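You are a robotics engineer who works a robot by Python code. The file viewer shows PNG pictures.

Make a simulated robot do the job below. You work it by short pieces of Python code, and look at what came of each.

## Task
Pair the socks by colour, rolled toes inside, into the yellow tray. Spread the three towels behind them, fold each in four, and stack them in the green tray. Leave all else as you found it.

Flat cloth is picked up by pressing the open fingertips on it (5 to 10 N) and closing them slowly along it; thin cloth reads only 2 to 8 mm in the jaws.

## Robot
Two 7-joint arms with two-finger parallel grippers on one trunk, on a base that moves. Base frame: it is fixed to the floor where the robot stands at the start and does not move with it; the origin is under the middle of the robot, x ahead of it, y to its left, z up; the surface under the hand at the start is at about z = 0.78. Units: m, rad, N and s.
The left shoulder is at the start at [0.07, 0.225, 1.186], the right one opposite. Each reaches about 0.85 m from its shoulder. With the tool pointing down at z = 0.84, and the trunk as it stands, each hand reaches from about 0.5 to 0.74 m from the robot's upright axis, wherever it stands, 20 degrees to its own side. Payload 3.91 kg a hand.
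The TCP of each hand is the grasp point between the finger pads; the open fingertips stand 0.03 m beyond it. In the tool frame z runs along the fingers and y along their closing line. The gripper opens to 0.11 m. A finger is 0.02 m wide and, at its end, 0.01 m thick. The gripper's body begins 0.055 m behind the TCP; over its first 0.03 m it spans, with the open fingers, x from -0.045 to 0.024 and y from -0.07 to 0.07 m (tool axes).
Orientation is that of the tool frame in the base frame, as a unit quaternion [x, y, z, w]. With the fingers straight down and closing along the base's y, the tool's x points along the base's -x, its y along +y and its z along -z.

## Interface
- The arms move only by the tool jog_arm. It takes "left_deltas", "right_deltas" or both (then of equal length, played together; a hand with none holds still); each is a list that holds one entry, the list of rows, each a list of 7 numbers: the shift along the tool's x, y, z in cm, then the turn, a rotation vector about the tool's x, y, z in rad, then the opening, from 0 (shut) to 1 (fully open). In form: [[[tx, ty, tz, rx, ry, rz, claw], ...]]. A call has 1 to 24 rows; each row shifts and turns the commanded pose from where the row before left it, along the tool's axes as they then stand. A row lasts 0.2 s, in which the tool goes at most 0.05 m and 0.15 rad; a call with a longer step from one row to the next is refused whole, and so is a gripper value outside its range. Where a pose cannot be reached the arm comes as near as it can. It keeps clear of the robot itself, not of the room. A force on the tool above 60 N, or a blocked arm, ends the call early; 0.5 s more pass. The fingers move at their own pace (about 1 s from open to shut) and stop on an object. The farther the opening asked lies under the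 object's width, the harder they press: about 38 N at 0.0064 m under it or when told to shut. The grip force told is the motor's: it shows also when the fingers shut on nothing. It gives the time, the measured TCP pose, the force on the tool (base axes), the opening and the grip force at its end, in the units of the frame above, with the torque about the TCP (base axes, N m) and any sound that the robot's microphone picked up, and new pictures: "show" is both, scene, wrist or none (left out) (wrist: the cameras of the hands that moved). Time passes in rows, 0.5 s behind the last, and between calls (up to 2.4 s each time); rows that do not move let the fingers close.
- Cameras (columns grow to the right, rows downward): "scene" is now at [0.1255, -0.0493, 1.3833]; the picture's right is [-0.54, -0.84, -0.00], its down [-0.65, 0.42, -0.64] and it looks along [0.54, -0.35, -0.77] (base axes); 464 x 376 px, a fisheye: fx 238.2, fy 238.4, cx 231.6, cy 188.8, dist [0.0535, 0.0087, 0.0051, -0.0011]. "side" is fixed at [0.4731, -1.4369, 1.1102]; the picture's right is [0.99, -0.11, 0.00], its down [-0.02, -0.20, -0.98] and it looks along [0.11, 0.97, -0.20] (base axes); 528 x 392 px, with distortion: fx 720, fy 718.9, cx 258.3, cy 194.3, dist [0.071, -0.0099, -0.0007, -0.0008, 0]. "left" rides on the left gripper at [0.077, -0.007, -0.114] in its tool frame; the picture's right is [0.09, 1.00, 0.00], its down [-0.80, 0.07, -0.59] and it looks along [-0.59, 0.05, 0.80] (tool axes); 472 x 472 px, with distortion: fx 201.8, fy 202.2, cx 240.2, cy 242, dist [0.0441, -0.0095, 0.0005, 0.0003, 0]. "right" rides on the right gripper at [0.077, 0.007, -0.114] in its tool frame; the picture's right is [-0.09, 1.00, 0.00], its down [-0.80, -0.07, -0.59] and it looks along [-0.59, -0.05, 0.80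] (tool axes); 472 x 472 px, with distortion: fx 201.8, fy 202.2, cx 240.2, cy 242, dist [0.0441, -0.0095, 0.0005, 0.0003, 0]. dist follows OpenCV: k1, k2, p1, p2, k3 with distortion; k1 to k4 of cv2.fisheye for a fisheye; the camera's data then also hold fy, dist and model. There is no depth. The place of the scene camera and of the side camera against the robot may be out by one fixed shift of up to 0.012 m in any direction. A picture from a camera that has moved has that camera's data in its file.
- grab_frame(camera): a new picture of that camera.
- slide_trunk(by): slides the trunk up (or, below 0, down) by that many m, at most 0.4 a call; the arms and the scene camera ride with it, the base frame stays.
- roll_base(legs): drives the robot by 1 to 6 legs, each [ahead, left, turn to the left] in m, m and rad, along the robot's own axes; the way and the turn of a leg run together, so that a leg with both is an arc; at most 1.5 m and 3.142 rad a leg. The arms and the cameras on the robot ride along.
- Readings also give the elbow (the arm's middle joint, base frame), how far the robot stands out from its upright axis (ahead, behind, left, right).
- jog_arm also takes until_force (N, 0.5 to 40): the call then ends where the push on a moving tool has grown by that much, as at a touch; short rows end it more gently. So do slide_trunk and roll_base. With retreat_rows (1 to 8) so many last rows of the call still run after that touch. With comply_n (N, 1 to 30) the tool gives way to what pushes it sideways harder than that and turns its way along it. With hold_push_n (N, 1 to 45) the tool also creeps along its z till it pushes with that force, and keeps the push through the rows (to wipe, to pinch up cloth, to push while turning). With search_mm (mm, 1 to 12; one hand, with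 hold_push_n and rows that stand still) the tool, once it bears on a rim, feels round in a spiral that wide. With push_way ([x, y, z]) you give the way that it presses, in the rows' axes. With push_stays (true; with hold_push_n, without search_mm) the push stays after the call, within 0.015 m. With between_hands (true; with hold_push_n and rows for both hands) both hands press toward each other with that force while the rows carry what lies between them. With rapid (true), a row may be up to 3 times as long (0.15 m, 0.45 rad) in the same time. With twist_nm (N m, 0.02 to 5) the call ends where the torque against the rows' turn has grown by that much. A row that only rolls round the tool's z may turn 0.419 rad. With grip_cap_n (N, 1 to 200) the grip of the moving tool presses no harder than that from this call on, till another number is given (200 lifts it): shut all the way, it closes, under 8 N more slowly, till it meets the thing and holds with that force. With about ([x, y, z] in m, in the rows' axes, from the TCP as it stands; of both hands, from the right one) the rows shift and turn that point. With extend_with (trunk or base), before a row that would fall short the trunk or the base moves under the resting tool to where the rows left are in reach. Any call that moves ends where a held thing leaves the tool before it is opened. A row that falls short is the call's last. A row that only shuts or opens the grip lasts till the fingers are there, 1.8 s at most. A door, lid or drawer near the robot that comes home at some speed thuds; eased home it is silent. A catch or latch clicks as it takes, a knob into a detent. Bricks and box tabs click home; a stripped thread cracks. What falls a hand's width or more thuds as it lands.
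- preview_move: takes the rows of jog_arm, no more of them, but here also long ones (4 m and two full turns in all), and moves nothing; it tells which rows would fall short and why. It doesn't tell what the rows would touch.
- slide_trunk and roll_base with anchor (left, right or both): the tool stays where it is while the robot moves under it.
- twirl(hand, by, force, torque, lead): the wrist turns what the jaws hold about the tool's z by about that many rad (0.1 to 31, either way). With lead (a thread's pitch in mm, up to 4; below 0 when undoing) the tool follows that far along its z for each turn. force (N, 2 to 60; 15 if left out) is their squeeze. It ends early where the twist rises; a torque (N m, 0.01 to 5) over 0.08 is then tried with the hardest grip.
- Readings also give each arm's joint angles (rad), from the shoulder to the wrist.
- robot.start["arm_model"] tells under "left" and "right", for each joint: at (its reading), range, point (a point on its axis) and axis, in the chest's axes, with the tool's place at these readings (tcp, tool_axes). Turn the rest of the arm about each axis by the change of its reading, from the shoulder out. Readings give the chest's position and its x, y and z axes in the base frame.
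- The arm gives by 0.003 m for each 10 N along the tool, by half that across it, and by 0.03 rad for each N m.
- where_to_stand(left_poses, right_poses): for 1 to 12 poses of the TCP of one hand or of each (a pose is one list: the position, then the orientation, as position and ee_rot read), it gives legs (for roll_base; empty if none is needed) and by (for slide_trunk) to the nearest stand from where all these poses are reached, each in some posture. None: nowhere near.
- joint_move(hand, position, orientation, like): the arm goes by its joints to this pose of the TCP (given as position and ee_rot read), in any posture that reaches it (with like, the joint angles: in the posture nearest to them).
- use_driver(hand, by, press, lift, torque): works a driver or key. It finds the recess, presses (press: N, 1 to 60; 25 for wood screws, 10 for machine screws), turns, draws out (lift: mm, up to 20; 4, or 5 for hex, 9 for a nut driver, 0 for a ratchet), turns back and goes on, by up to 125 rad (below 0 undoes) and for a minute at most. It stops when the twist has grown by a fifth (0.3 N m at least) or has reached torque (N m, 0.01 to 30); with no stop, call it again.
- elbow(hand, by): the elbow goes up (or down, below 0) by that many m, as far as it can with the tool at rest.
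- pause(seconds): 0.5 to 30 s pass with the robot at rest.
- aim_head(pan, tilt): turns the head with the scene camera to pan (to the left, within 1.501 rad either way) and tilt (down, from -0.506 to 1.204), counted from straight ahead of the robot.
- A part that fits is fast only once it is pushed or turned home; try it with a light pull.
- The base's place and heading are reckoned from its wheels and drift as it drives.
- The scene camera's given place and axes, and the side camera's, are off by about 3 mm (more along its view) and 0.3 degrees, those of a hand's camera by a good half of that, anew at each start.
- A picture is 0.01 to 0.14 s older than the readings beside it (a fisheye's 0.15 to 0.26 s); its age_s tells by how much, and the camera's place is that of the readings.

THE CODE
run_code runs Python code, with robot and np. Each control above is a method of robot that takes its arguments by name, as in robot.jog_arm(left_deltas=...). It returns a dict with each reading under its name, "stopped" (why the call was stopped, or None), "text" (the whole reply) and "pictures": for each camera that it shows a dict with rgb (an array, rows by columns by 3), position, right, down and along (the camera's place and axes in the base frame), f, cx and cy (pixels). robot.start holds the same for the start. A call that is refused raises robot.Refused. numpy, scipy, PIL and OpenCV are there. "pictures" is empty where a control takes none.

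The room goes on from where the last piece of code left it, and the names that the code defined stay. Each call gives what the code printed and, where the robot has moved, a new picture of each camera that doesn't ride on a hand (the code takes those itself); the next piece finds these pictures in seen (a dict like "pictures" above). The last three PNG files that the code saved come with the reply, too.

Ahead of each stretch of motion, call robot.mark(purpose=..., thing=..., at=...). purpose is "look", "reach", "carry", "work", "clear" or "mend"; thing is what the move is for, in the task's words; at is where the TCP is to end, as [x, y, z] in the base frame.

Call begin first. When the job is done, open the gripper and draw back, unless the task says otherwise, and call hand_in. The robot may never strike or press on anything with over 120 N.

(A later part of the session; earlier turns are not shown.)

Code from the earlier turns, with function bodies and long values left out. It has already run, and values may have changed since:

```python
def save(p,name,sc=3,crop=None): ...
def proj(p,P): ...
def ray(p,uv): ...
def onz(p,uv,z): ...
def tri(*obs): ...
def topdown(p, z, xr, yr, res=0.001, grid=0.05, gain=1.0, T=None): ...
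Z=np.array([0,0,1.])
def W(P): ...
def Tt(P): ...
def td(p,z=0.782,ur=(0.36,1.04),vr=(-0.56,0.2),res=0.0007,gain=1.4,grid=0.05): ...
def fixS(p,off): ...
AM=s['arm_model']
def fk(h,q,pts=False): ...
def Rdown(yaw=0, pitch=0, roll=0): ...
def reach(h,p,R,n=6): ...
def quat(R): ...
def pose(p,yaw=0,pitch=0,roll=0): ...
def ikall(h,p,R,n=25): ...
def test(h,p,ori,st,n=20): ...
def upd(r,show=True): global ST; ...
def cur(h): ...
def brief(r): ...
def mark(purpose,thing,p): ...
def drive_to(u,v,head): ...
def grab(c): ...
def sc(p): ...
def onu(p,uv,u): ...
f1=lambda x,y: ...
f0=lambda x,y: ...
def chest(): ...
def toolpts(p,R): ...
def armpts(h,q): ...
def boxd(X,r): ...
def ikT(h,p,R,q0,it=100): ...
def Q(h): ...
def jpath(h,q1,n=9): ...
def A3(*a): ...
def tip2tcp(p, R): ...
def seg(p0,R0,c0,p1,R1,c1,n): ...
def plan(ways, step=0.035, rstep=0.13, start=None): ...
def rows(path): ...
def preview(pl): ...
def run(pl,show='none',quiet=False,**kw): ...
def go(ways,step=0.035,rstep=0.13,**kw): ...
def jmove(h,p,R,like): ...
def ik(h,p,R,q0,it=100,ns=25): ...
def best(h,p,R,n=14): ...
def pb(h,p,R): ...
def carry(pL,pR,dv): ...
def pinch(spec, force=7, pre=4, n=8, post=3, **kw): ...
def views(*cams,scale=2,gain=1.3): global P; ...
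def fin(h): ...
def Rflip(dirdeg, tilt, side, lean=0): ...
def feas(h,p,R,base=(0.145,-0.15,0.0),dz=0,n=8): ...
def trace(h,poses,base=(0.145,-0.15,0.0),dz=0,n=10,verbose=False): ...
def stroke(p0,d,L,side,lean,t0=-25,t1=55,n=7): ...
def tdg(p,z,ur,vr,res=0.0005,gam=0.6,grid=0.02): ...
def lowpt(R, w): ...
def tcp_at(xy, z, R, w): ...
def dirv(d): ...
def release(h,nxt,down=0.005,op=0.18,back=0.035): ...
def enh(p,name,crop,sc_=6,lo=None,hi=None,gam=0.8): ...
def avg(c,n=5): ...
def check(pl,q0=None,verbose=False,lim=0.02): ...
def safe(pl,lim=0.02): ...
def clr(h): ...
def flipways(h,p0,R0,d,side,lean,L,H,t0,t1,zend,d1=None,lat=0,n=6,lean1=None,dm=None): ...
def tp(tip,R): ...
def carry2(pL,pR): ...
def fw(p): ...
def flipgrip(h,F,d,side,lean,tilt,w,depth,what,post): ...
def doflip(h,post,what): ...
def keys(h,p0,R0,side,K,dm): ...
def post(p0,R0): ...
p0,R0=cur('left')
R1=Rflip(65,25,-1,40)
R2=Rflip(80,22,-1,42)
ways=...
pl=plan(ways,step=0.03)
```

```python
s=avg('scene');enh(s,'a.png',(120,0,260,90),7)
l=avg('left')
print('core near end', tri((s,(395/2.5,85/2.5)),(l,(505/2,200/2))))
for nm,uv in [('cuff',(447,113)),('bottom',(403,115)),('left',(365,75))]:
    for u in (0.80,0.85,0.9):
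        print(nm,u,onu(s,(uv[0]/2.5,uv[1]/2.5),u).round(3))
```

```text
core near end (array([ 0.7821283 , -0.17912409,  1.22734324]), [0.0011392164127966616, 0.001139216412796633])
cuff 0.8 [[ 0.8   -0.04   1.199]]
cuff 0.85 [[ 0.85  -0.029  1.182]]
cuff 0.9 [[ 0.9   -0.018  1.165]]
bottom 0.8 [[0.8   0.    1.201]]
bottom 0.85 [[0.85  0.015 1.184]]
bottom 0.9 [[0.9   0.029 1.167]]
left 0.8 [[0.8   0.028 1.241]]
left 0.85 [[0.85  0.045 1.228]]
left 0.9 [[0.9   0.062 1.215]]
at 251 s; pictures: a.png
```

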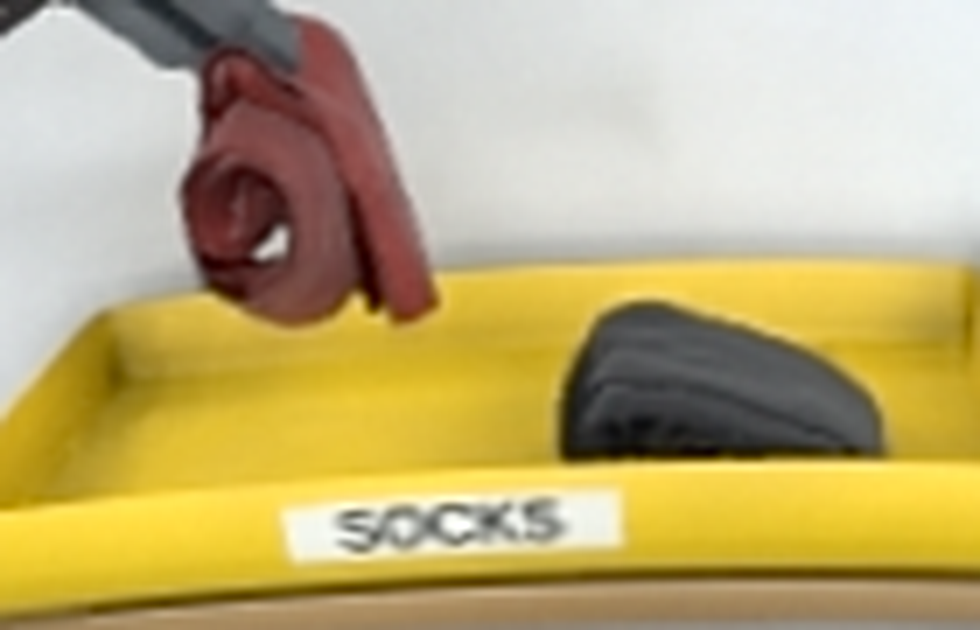

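```python
K=[(0.03,1.238,8),(0.022,1.217,3),(0.0,1.195,-3),(-0.025,1.172,-8)]
ways=[]
for v,z,t in K:
    R=Rflip(80,t,-1,40);ways.append({'left':(tp(A3(0.862,v,z),R),R,None),'n':2})
pl=plan(ways,step=0.015)
mark('carry','red socks, roll',ways[-1]['left'][0])
if safe(pl,lim=0.012): run(pl)
views('left');s=avg('scene');enh(s,'b.png',(110,0,280,100),6)
```

```text
left 11 rows ikerr 0.0 margin (0.32, 5) qend [ 2.23  0.32 -1.99  1.2  -1.14  0.12  2.26] {'yfront': 0.048}
preview: every row is in reach
t 254.1 stopped None
  left [ 0.842  -0.0245  1.1953] z [ 0.65 -0.01 -0.76] y [0.18 0.98 0.13] F [-2.8  2.7  0.4] w 0.0068 g 30.3 q [2.208, 0.36, -1.915, 1.215, -1.19, 0.07, 2.231] el [0.45 0.17 1.35]
  right [ 0.6501 -0.3801  0.9192] z [ 0.56  0.11 -0.82] y [-0.18  0.98  0.  ] F [-1.1  2.1 -0.2] w 0.0422 g 0.0 q [1.874, 1.173, -2.075, 2.157, -0.845, -0.436, 2.231] el [ 0.34 -0.64  1.21]
   ["left joints allow a turn about the tool's z of: [5.585, -0.873]"]
at 255 s; pictures: scene, side, a.png, b.png
```

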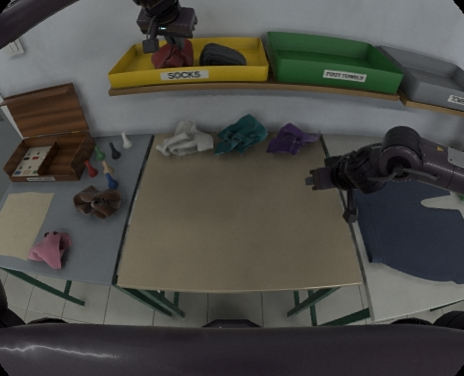

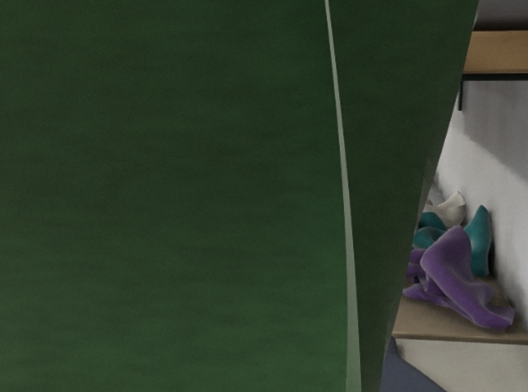

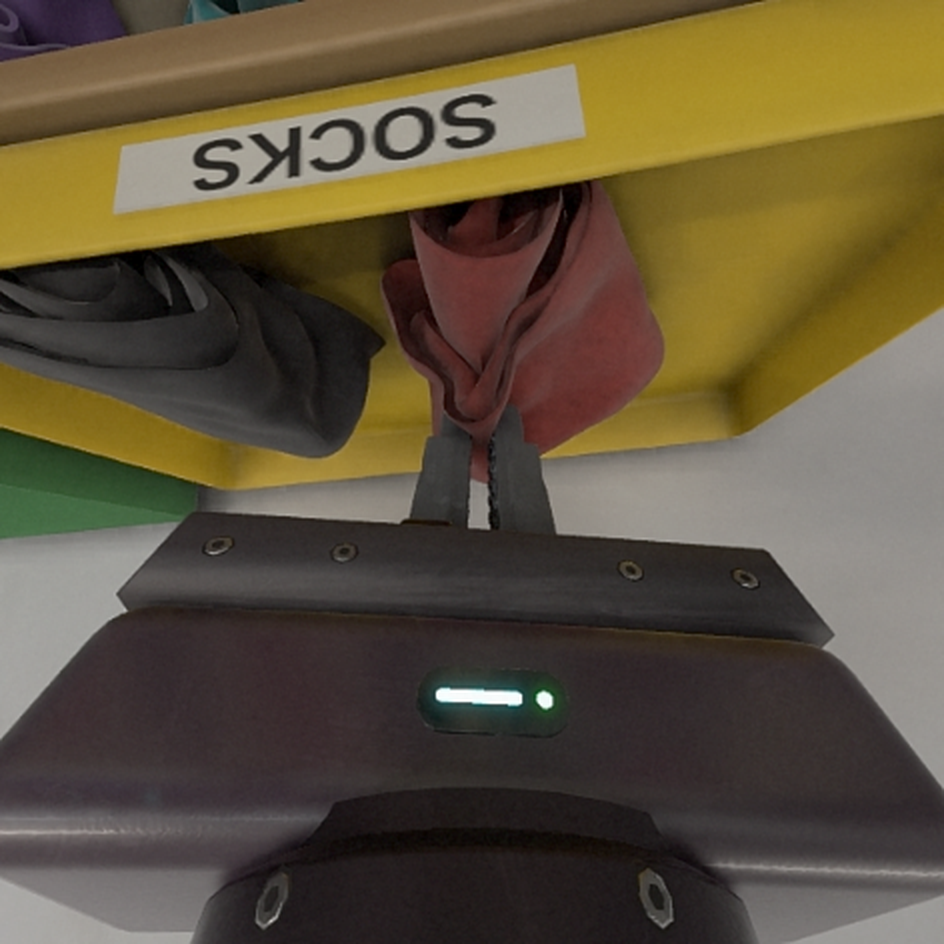

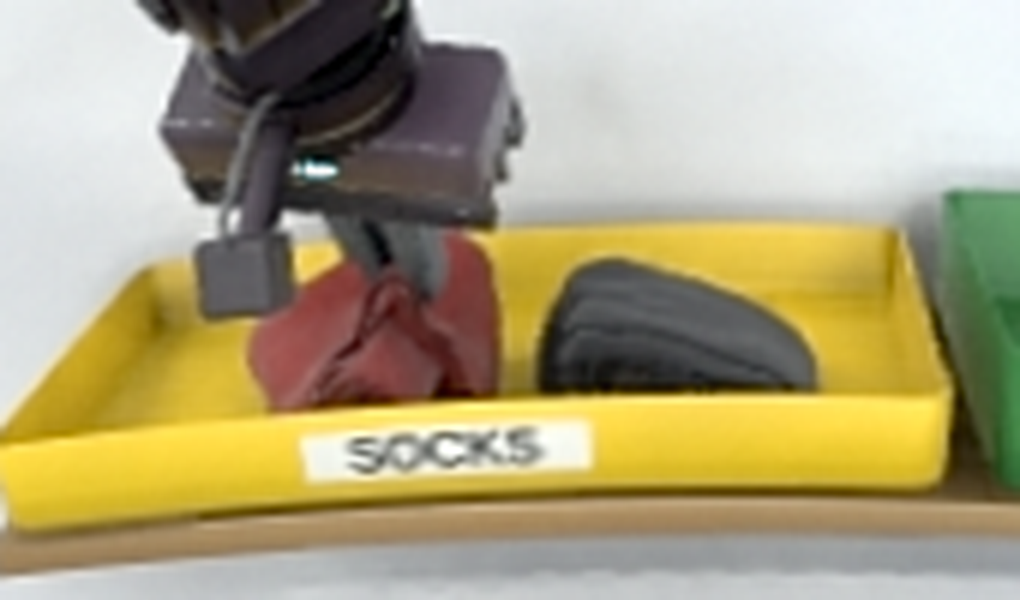

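```python
R=Rflip(80,0,-1,40);p=tp(A3(0.862,-0.012,1.17),R)
ways=[{'left':(p,R,None),'n':2},{'left':(None,None,0.22),'n':3},{'left':(None,None,None),'n':1}]
w2=[{'left':(p-0.04*R[:,2]+Z*0.012,R,0.22),'n':3},{'left':(p+A3(-0.07,0.005,0.085),R,0.3),'n':2}]
pl=plan(ways+w2,step=0.02)
if safe(pl,lim=0.012):
    mark('carry','red socks, roll',p);go(ways,quiet=True)
    mark('clear','red socks, roll',w2[-1]['left'][0]);go(w2)
views('left');s=avg('scene');enh(s,'b.png',(110,0,280,100),6)
```

```text
left 13 rows ikerr 0.0 margin (0.29, 5) qend [ 2.5   0.47 -2.03  1.39 -1.17  0.33  2.38] {}
preview: every row is in reach
t 258.3 stopped None
  left [ 0.7726 -0.0037  1.2774] z [ 0.63 -0.11 -0.76] y [0.18 0.98 0.  ] F [-1.6  1.1 -0.2] w 0.0325 g 0.1 q [2.423, 0.518, -1.883, 1.395, -1.276, 0.246, 2.327] el [0.4  0.21 1.38]
  right [ 0.6501 -0.3799  0.9193] z [ 0.57  0.11 -0.82] y [-0.18  0.98  0.  ] F [-0.5  1.2  0.2] w 0.0422 g 0.2 q [1.871, 1.171, -2.075, 2.155, -0.843, -0.436, 2.229] el [ 0.34 -0.64  1.22]
   ["left joints allow a turn about the tool's z of: [5.585, -0.698]"]
at 258 s; pictures: scene, side, a.png, b.png
```

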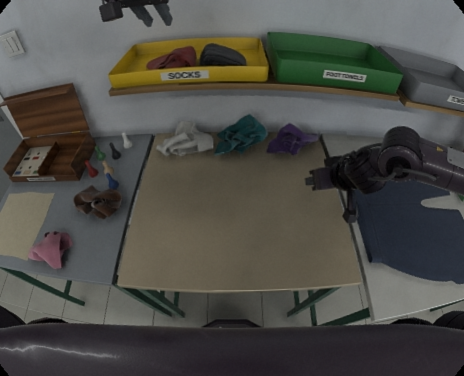

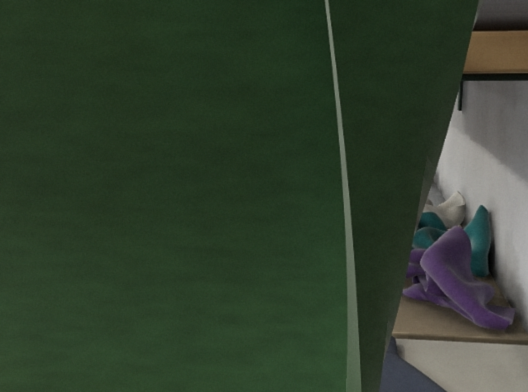

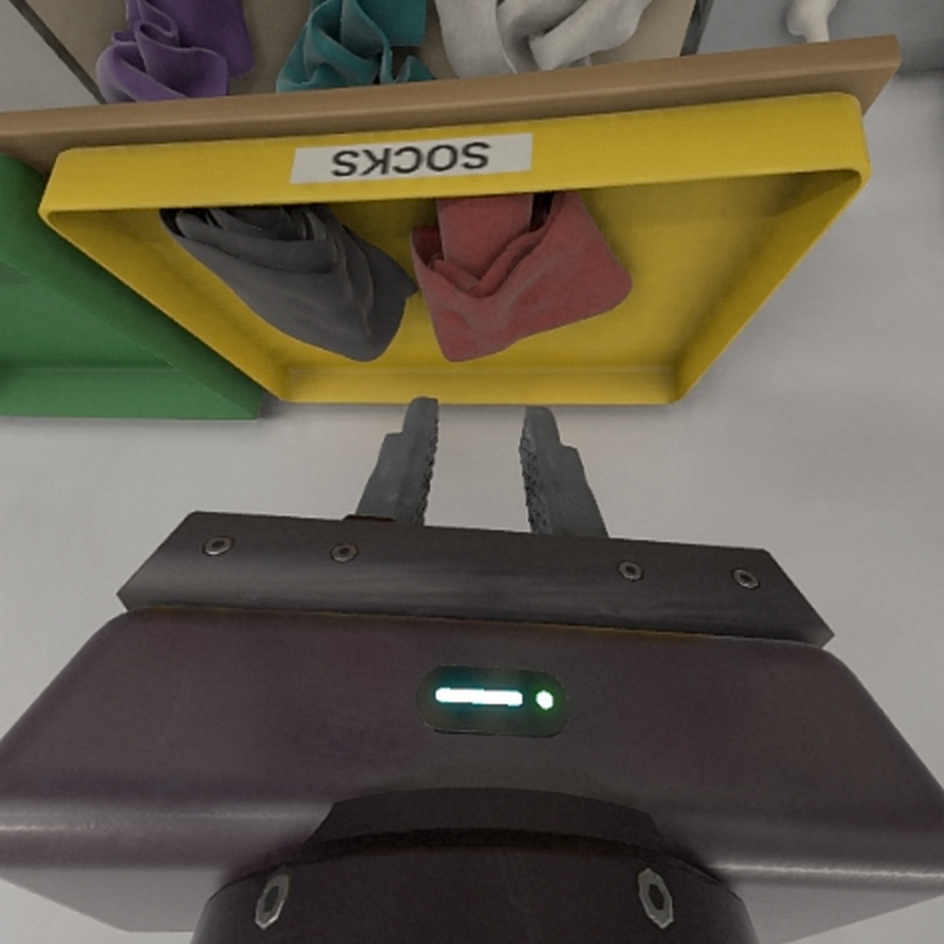

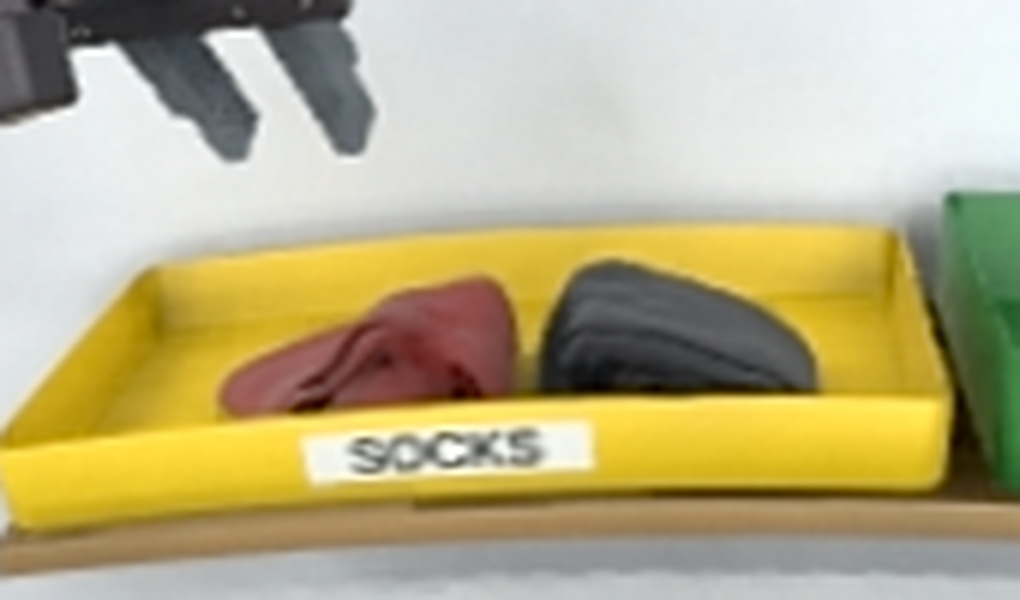

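```python
s=avg('scene',8);enh(s,'a.png',(145,105,330,170),8,gam=0.7)
r_=avg('right',8);a=r_['rgb'][190:280,160:460][::-1,::-1];save((np.clip(a/np.percentile(a,97),0,1)**0.7*255).astype(np.uint8),'b.png',5)
for h,xy in [('right',(0.90,-0.29)),('right',(0.90,-0.2)),('left',(0.90,-0.10)),('left',(0.90,0.1)),('right',(0.97,-0.46))]:
    for pit in (35,45):
        R=Rdown(0,pit);p=tip2tcp(A3(*xy,0.782),R);q,e=ikT(h,p,R,Q(h));X,rr,_,_=armpts(h,q);d=boxd(X,rr)
        print(h,xy,pit,'err',round(e,4),q.round(2),{k:v for k,v in d.items() if v<0.08})
print(AM['left']['range'])
```

```text
right (0.9, -0.29) 35 err 0.0001 [ 1.25  0.28 -1.48  0.77 -0.74 -0.43  1.82] {'shelf': 0.02, 'table': 0.054, 'yfront': 0.072, 'gfront': 0.04, 'gleft': 0.058, 'yright': 0.071, 'yfloor': 0.072}
right (0.9, -0.29) 45 err 0.0001 [ 1.15  0.41 -1.47  1.   -0.49 -0.57  1.76] {'shelf': 0.059, 'table': 0.028}
right (0.9, -0.2) 35 err 0.0001 [ 1.24  0.03 -1.43  0.56 -0.73 -0.5   1.8 ] {'shelf': 0.021, 'table': 0.054, 'yfront': 0.041, 'gfront': 0.043, 'gleft': 0.043, 'yright': 0.041, 'yfloor': 0.041}
right (0.9, -0.2) 45 err 0.0001 [ 1.16  0.18 -1.47  0.85 -0.5  -0.65  1.78] {'shelf': 0.059, 'table': 0.028}
left (0.9, -0.1) 35 err 0.0001 [ 1.29 -0.03 -1.58  0.5  -0.75 -0.4   1.92] {'shelf': 0.018, 'table': 0.054, 'yfront': 0.038, 'yfloor': 0.038}
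left (0.9, -0.1) 45 err 0.0002 [ 1.23  0.14 -1.61  0.81 -0.54 -0.59  1.93] {'shelf': 0.053, 'table': 0.028, 'yfront': 0.074, 'yfloor': 0.074}
left (0.9, 0.1) 35 err 0.0 [ 1.29  0.47 -1.59  0.83 -0.7  -0.26  1.81] {'shelf': 0.018, 'table': 0.054, 'yfront': 0.039, 'yleft': 0.039, 'yfloor': 0.039}
left (0.9, 0.1) 45 err 0.0001 [ 1.21  0.6  -1.59  1.04 -0.46 -0.4   1.77] {'shelf': 0.058, 'table': 0.028, 'yfront': 0.079, 'yleft': 0.079, 'yfloor': 0.079}
right (0.97, -0.46) 35 err 0.0202 [ 1.42  0.22 -2.54  0.36 -0.29  0.4   2.46] {'shelf': 0.017, 'wall': 0.065, 'table': 0.059, 'gfront': 0.039}
right (0.97, -0.46) 45 err 0.0 [ 1.29  0.23 -2.17  0.24 -0.3   0.23  2.12] {'shelf': 0.045, 'wall': 0.061, 'table': 0.028, 'gfront': 0.066}
[[-1.15192, 2.96706], [-0.40143, 2.56563], [-2.56563, 2.56563], [0.03491, 2.51327], [-1.46608, 1.46608], [-2.00713, 2.00713], [-3.00197, 3.00197]]
at 258 s; pictures: a.png, b.png
```

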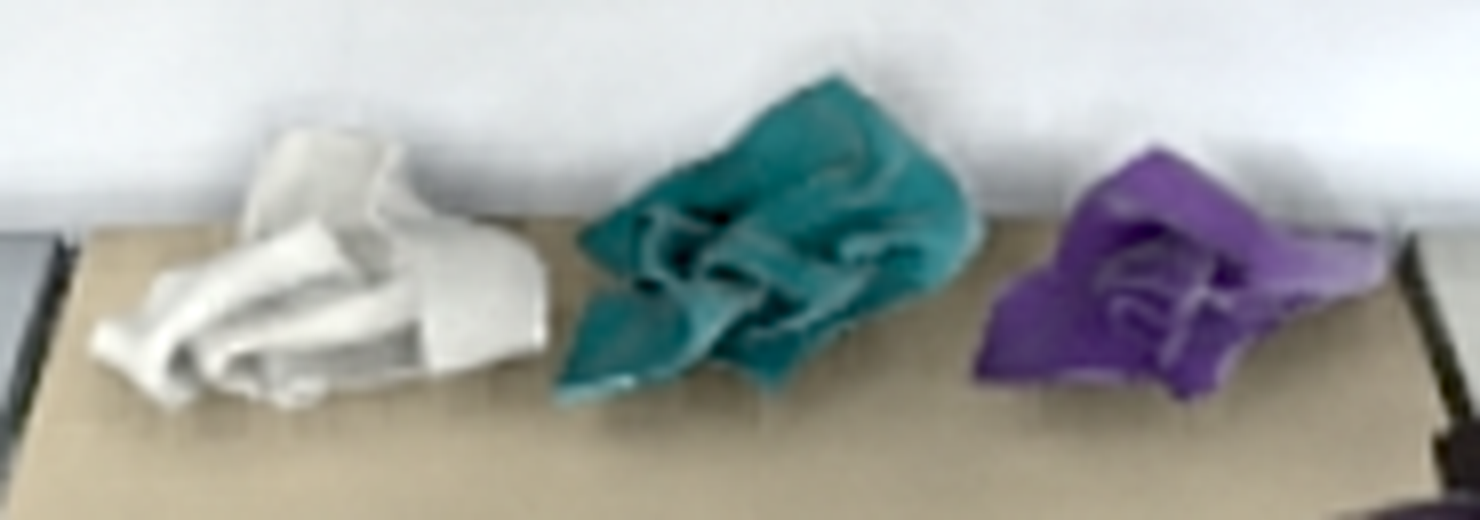

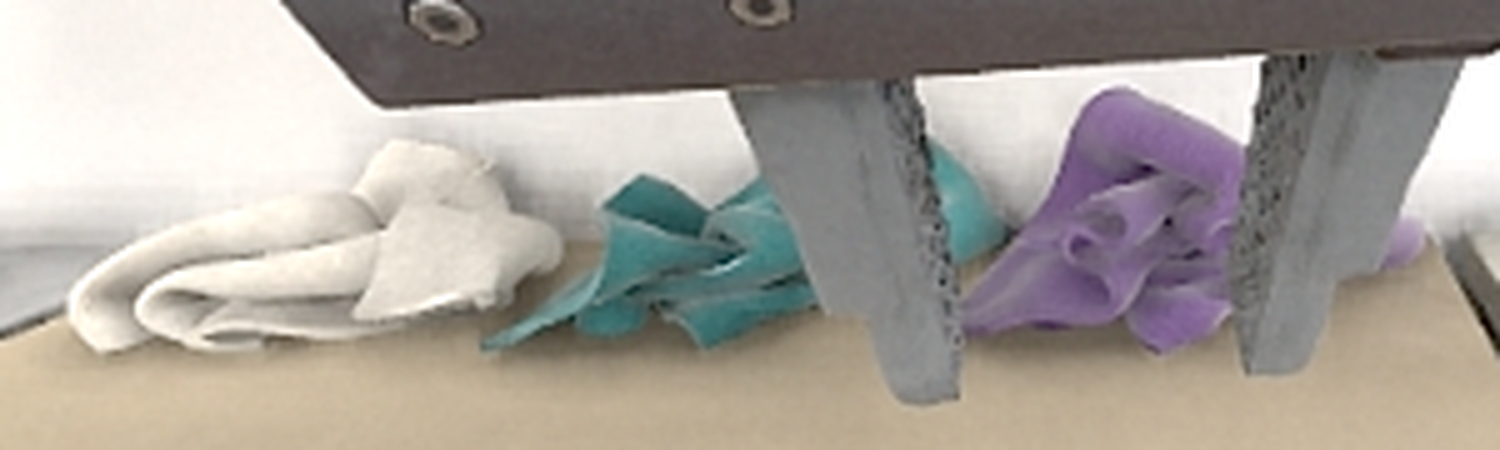

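```python
RL=Rdown(-22,44);RR=Rdown(22,44);w=0.04/0.11
ways=[{'left':(tp(A3(0.68,0.0,1.24),Rdown(-12,42)),Rdown(-12,42),w)},
      {'left':(tp(A3(0.64,0.0,1.10),RL),RL,w)},
      {'left':(tp(A3(0.68,-0.015,0.95),RL),RL,w),'right':(tp(A3(0.69,-0.33,0.89),Rdown(15,40)),Rdown(15,40),w)},
      {'left':(tp(A3(0.81,-0.06,0.865),RL),RL,w),'right':(tp(A3(0.81,-0.23,0.865),RR),RR,w)}]
pl=plan(ways,step=0.04)
mark('reach','teal towel, corners',ways[-1]['left'][0])
if safe(pl): run(pl)
def hv(c,name,crop=(100,60,400,290),k=4,n=5,pc=97,gam=0.7):
    p=avg(c,n);a=p['rgb'][crop[1]:crop[3],crop[0]:crop[2]][::-1,::-1]
    save((np.clip(a/np.percentile(a,pc),0,1)**gam*255).astype(np.uint8),name,k)
    p['px']=lambda x,y:(crop[2]-0.5-x/k,crop[3]-0.5-y/k)
    return p
L=hv('left','a.png');Rr=hv('right','b.png')
```

```text
left 16 rows ikerr 0.0 margin (0.2, 4) qend [ 1.2   0.68 -1.41  1.56 -0.7  -0.53  1.71] {}
right 16 rows ikerr 0.0001 margin (0.37, 4) qend [ 1.1   0.67 -1.27  1.56 -0.73 -0.57  1.63] {}
preview: every row is in reach
t 262.7 stopped None
  left [ 0.7926 -0.0515  0.8865] z [ 0.64 -0.26 -0.72] y [ 0.37  0.93 -0.  ] F [-2.3  2.8 -0.3] w 0.0397 g 0.1 q [1.747, 0.574, -2.164, 1.614, -0.438, -0.333, 2.149] el [0.47 0.23 1.22]
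  right [ 0.792  -0.2394  0.8851] z [ 0.64  0.26 -0.72] y [-0.37  0.93  0.  ] F [-1.2  2.7  0.5] w 0.0394 g 0.1 q [1.644, 0.609, -2.014, 1.6, -0.51, -0.368, 2.065] el [ 0.47 -0.53  1.2 ]
   ["left joints allow a turn about the tool's z of: [5.411, -2.967]", "right joints allow a turn about the tool's z of: [2.967, -5.411]"]
at 263 s; pictures: scene, side, a.png, b.png
```

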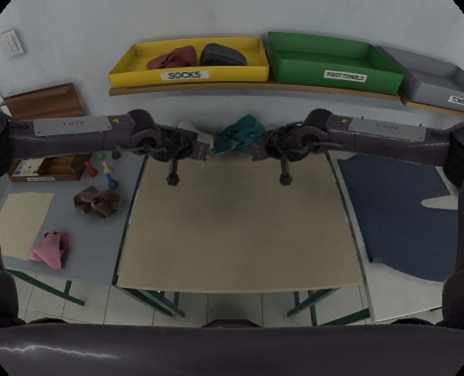

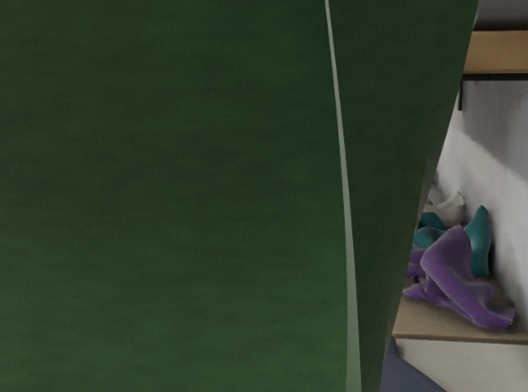

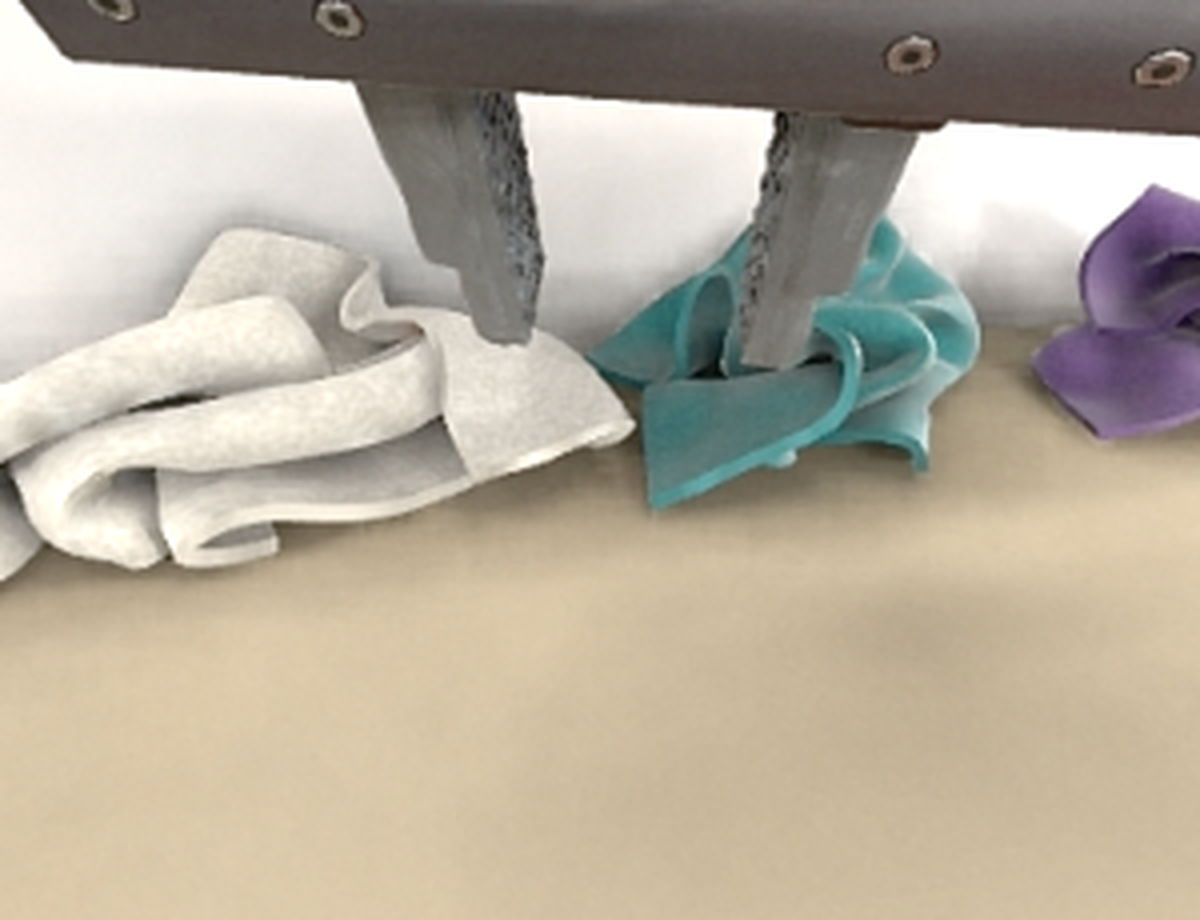

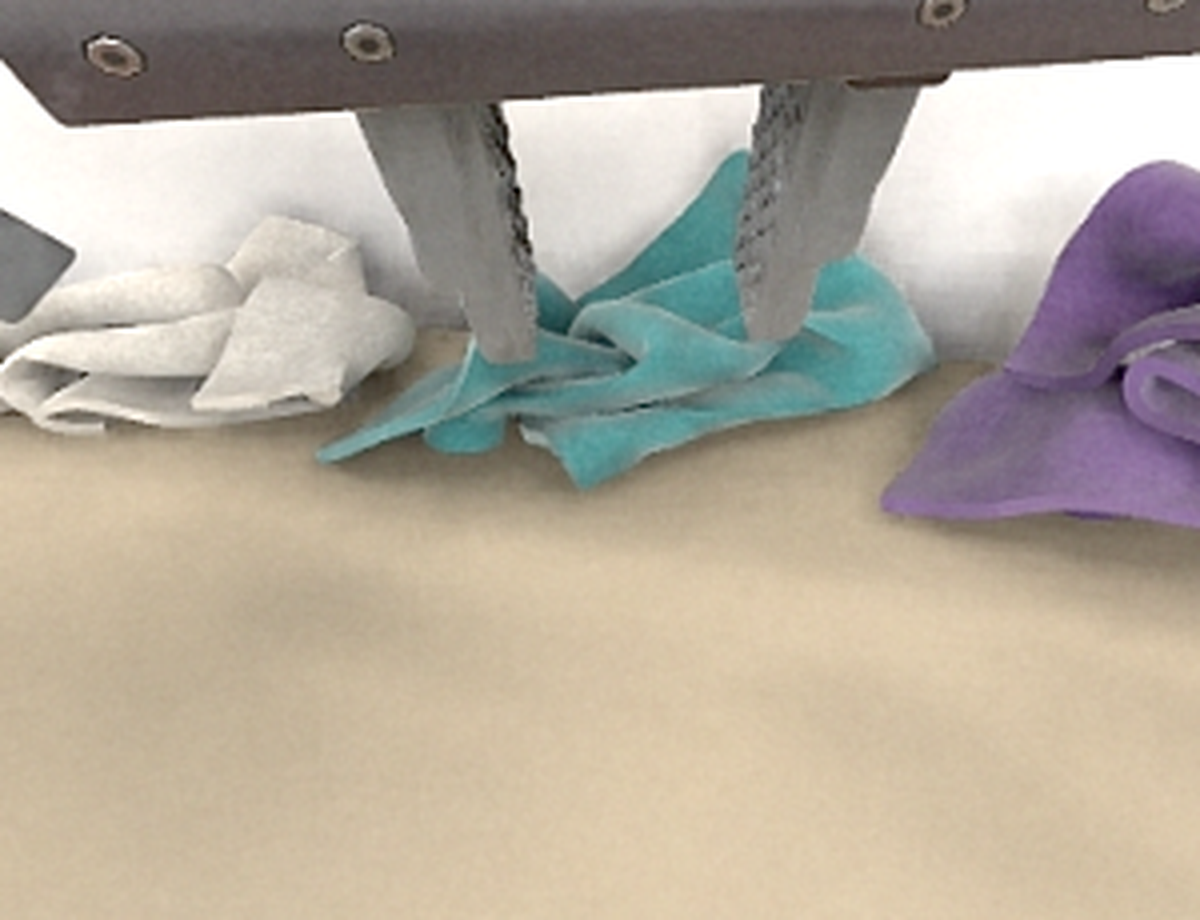

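```python
def T3(*obs):
    X,e=tri(*[(p,p['px'](*xy)) if 'px' in p else (p,xy) for p,xy in obs]);return Tt(X).round(4),np.round(e,4)
print('A',T3((L,(655,508)),(Rr,(318,458))))
print('B',T3((L,(920,470)),(Rr,(585,488))))
print('purple',T3((L,(1103,438)),(Rr,(884,505))))
print('white top corner',T3((L,(473,480)),(Rr,(193,405))))
print('white low corner',T3((L,(276,552)),(Rr,(103,430))))
L2=hv('left','a.png',(145,150,265,250),10,8,pc=80);R2=hv('right','b.png',(160,155,330,260),8,8,pc=85)
s=avg('scene',8);enh(s,'c.png',(200,105,280,170),14,gam=0.7)
```

```text
A (array([ 0.8738, -0.0911,  0.7826]), array([0.0015, 0.0015]))
B (array([ 0.877 , -0.1885,  0.7817]), array([0.0008, 0.0008]))
purple (array([ 0.8849, -0.2769,  0.7822]), array([0.0014, 0.0014]))
white top corner (array([ 0.8761, -0.0371,  0.7968]), array([0.0015, 0.0015]))
white low corner (array([0.879 , 0.0129, 0.7814]), array([0.0016, 0.0016]))
at 263 s; pictures: a.png, b.png, c.png
```

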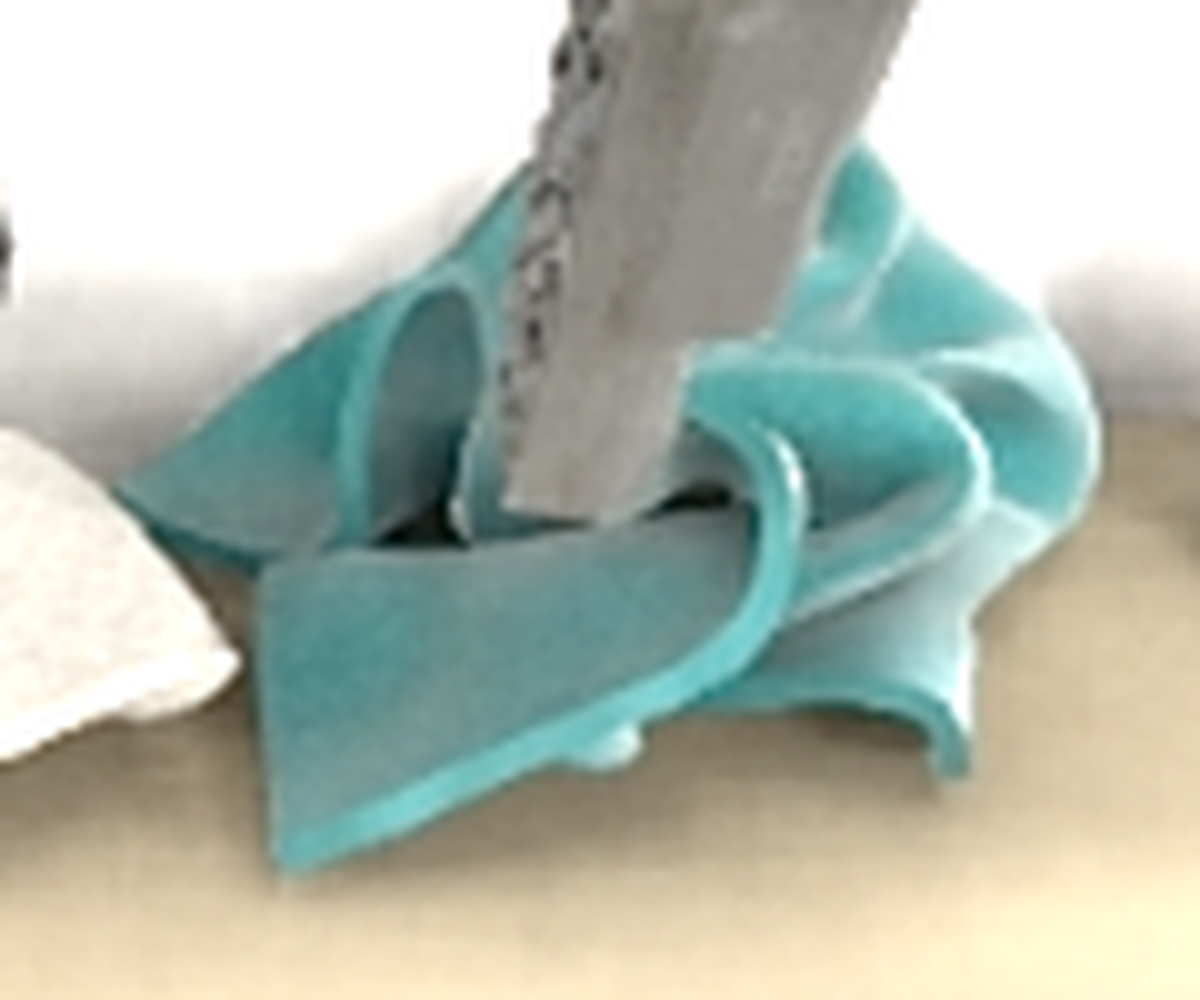

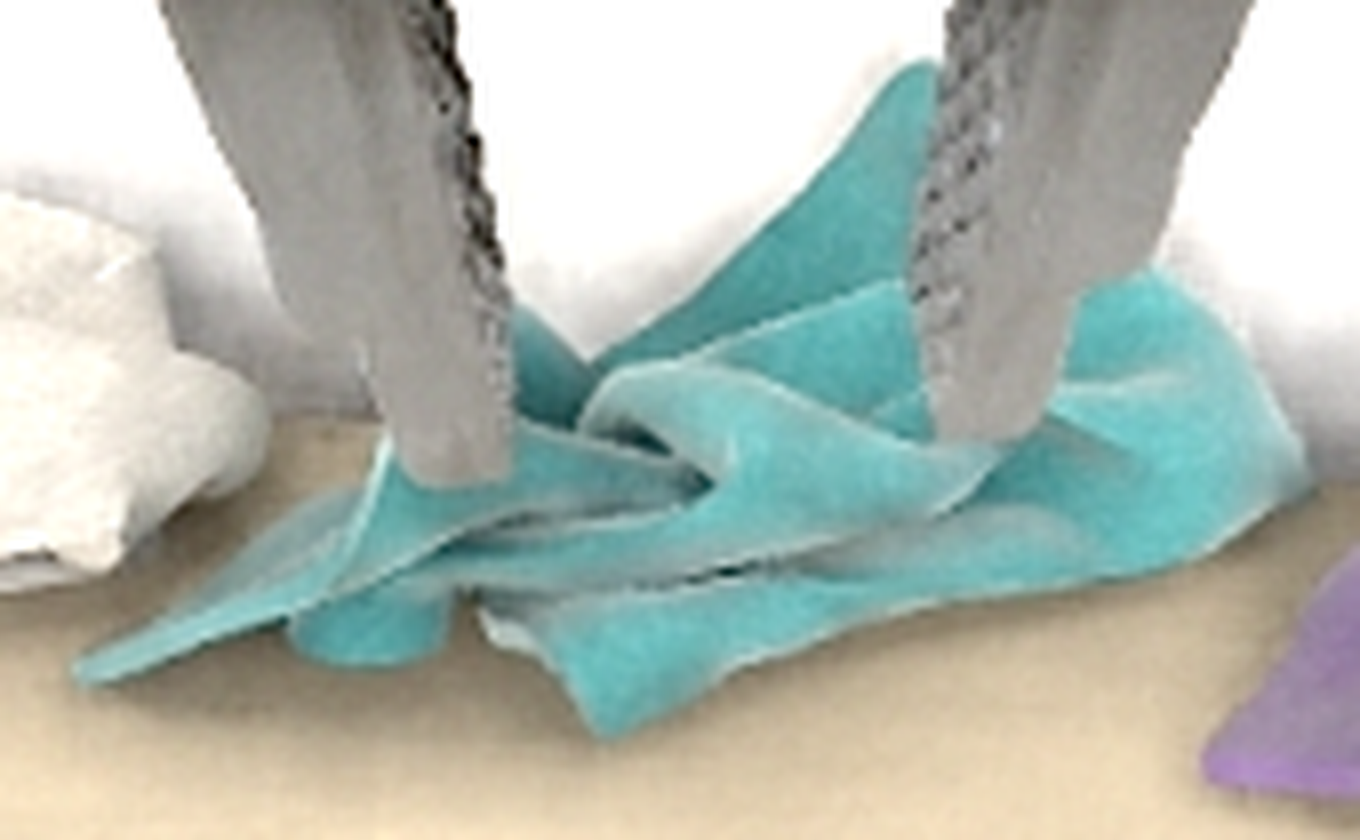

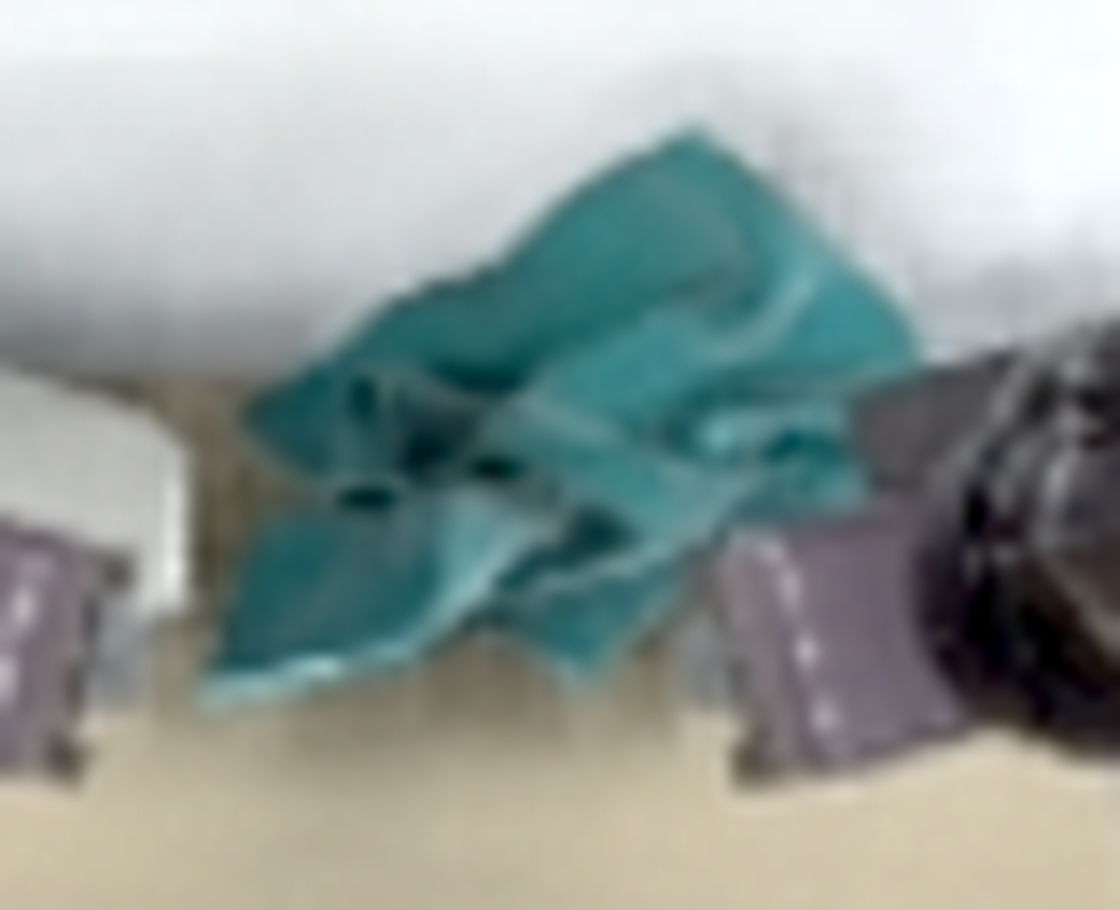

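```python
print('bump',T3((L,(785,463)),(Rr,(465,450))))
def grab_corner(spec,what,force=7,n=7,hover=0.03,back=0.012,also=None,lim=0.02):
    # spec: hand -> (xy,R,w,shift)
    w0={'n':2};w1={'n':2};w2={'n':2};w3={}
    for h,(xy,R,w,sh) in spec.items():
        g=tcp_at(xy,0.783,R,w);f=A3(R[0,2],R[1,2],0);f=f/max(np.linalg.norm(f),0.3)
        w0[h]=(g+Z*hover-f*back,R,w/0.11);w1[h]=(g+Z*0.013-f*back*0.2,None,None);w2[h]=(g+Z*0.003,None,None);w3[h]=(g+np.array(sh),None,0)
    if also: w0.update(also)
    ways=[w0,w1,w2]
    if not safe(plan(ways+[w3]),lim): return False
    mark('reach',what,g);go(ways,quiet=True);mark('work',what,g)
    pinch({h:s_[3] for h,s_ in spec.items()},force=force,pre=3,n=n);return True
grab_corner({'left':((0.8885,-0.1045),Rdown(-30,43),0.032,A3(0,0,0))},'teal towel, corner')
L=hv('left','a.png');Rr=hv('right','b.png')
```

```text
bump (array([ 0.8859, -0.1414,  0.7846]), array([0.001, 0.001]))
left 8 rows ikerr 0.0002 margin (0.56, 3) qend [ 1.14  0.28 -1.37  0.87 -0.57 -0.25  1.31] {'shelf': 0.019, 'table': 0.035, 'yfront': 0.04, 'yfloor': 0.04}
preview: every row is in reach
NOT RUN
at 263 s; pictures: scene, side, a.png, b.png
```

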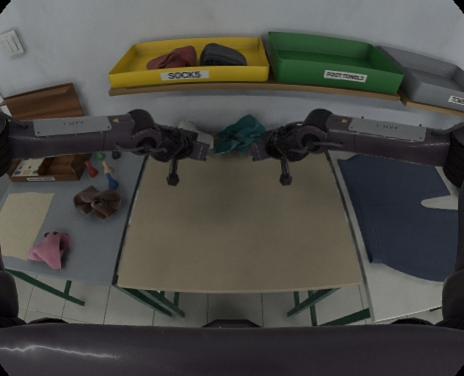

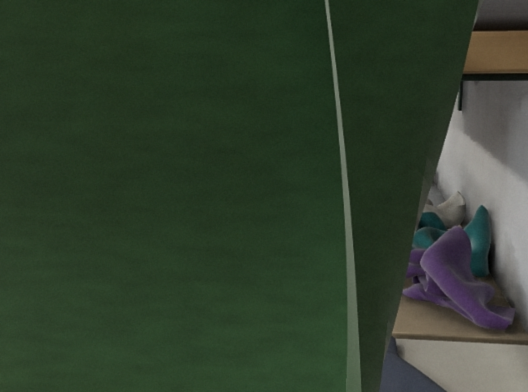

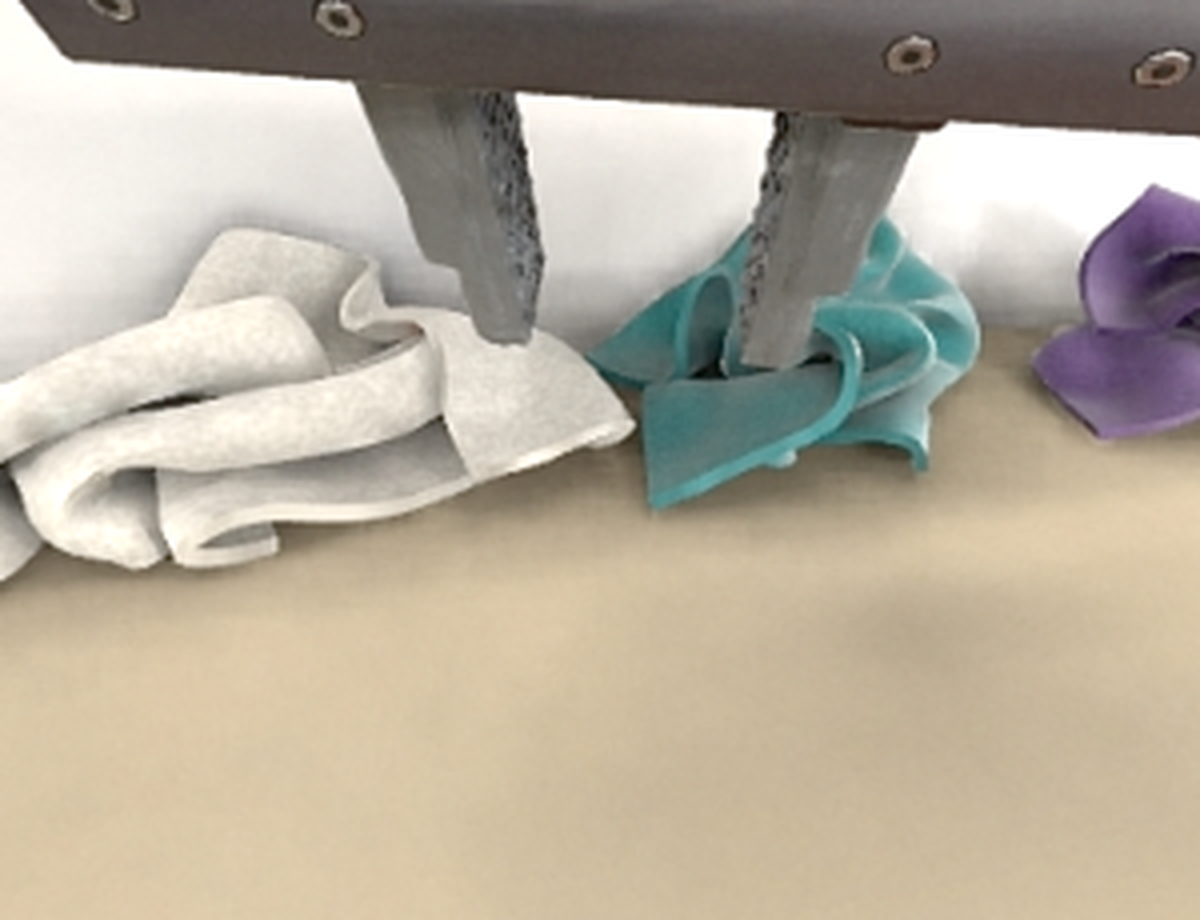

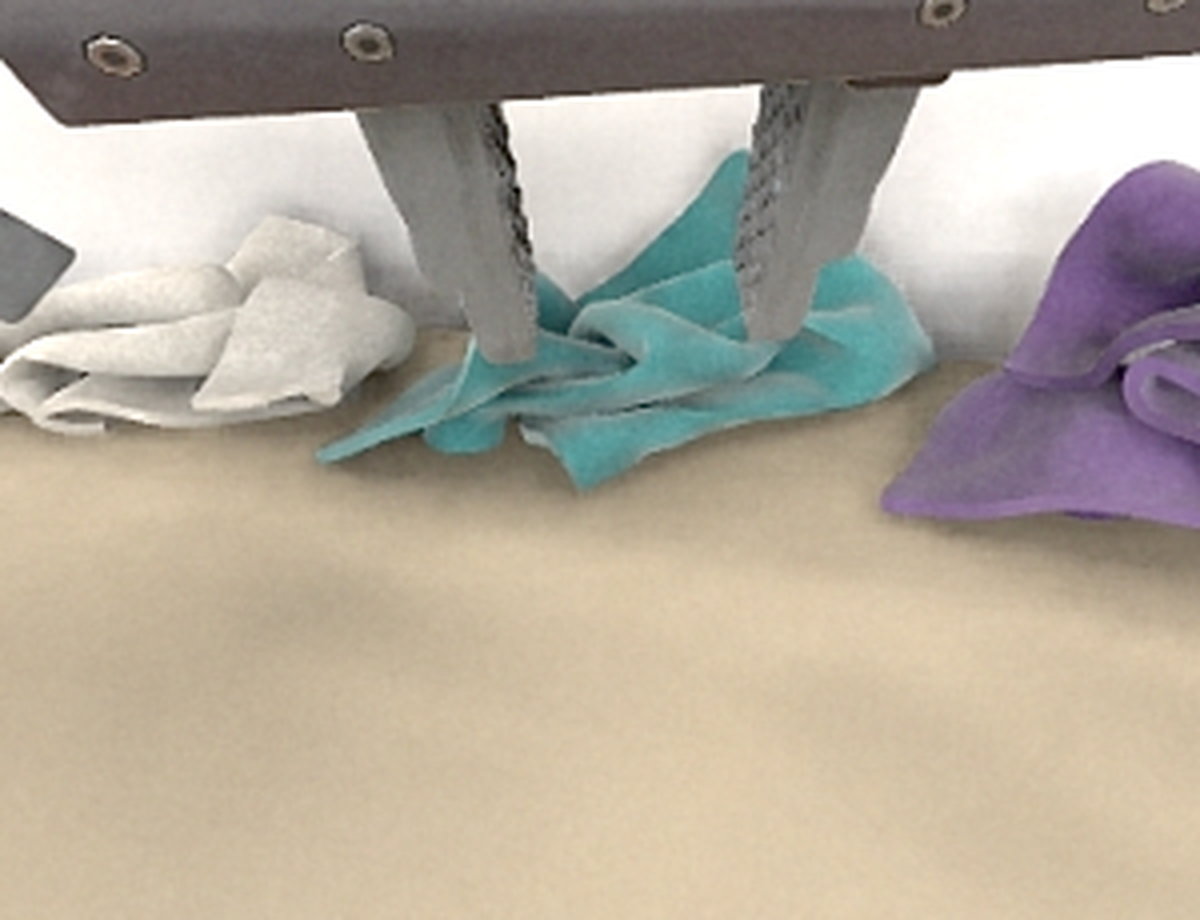

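```python
grab_corner({'left':((0.8885,-0.1045),Rdown(-28,47),0.032,A3(0,0,0))},'teal towel, corner',hover=0.025,back=0.02)
print(clr('left'))
L=hv('left','a.png');Rr=hv('right','b.png')
```

```text
left 8 rows ikerr 0.0002 margin (0.56, 3) qend [ 1.08  0.33 -1.34  0.95 -0.47 -0.3   1.29] {'shelf': 0.041, 'table': 0.024}
preview: every row is in reach
t 269.4 stopped None
  left [ 0.8764 -0.0978  0.8105] z [ 0.65 -0.34 -0.68] y [0.47 0.88 0.01] F [-3.4  2.3  7.5] w 0.0037 g 37.9 q [1.449, 0.284, -2.103, 1.018, -0.239, -0.12, 1.925] el [0.51 0.15 1.14]
  right [ 0.7915 -0.24    0.8854] z [ 0.64  0.26 -0.72] y [-0.37  0.93  0.  ] F [-1.4  1.6  0.5] w 0.0394 g 0.1 q [1.646, 0.611, -2.012, 1.6, -0.511, -0.367, 2.066] el [ 0.47 -0.53  1.19]
   ["left joints allow a turn about the tool's z of: [5.236, -3.142]"]
{'shelf': 0.059, 'table': 0.028, 'yfront': 0.078, 'yfloor': 0.078}
at 269 s; pictures: scene, side, a.png, b.png
```

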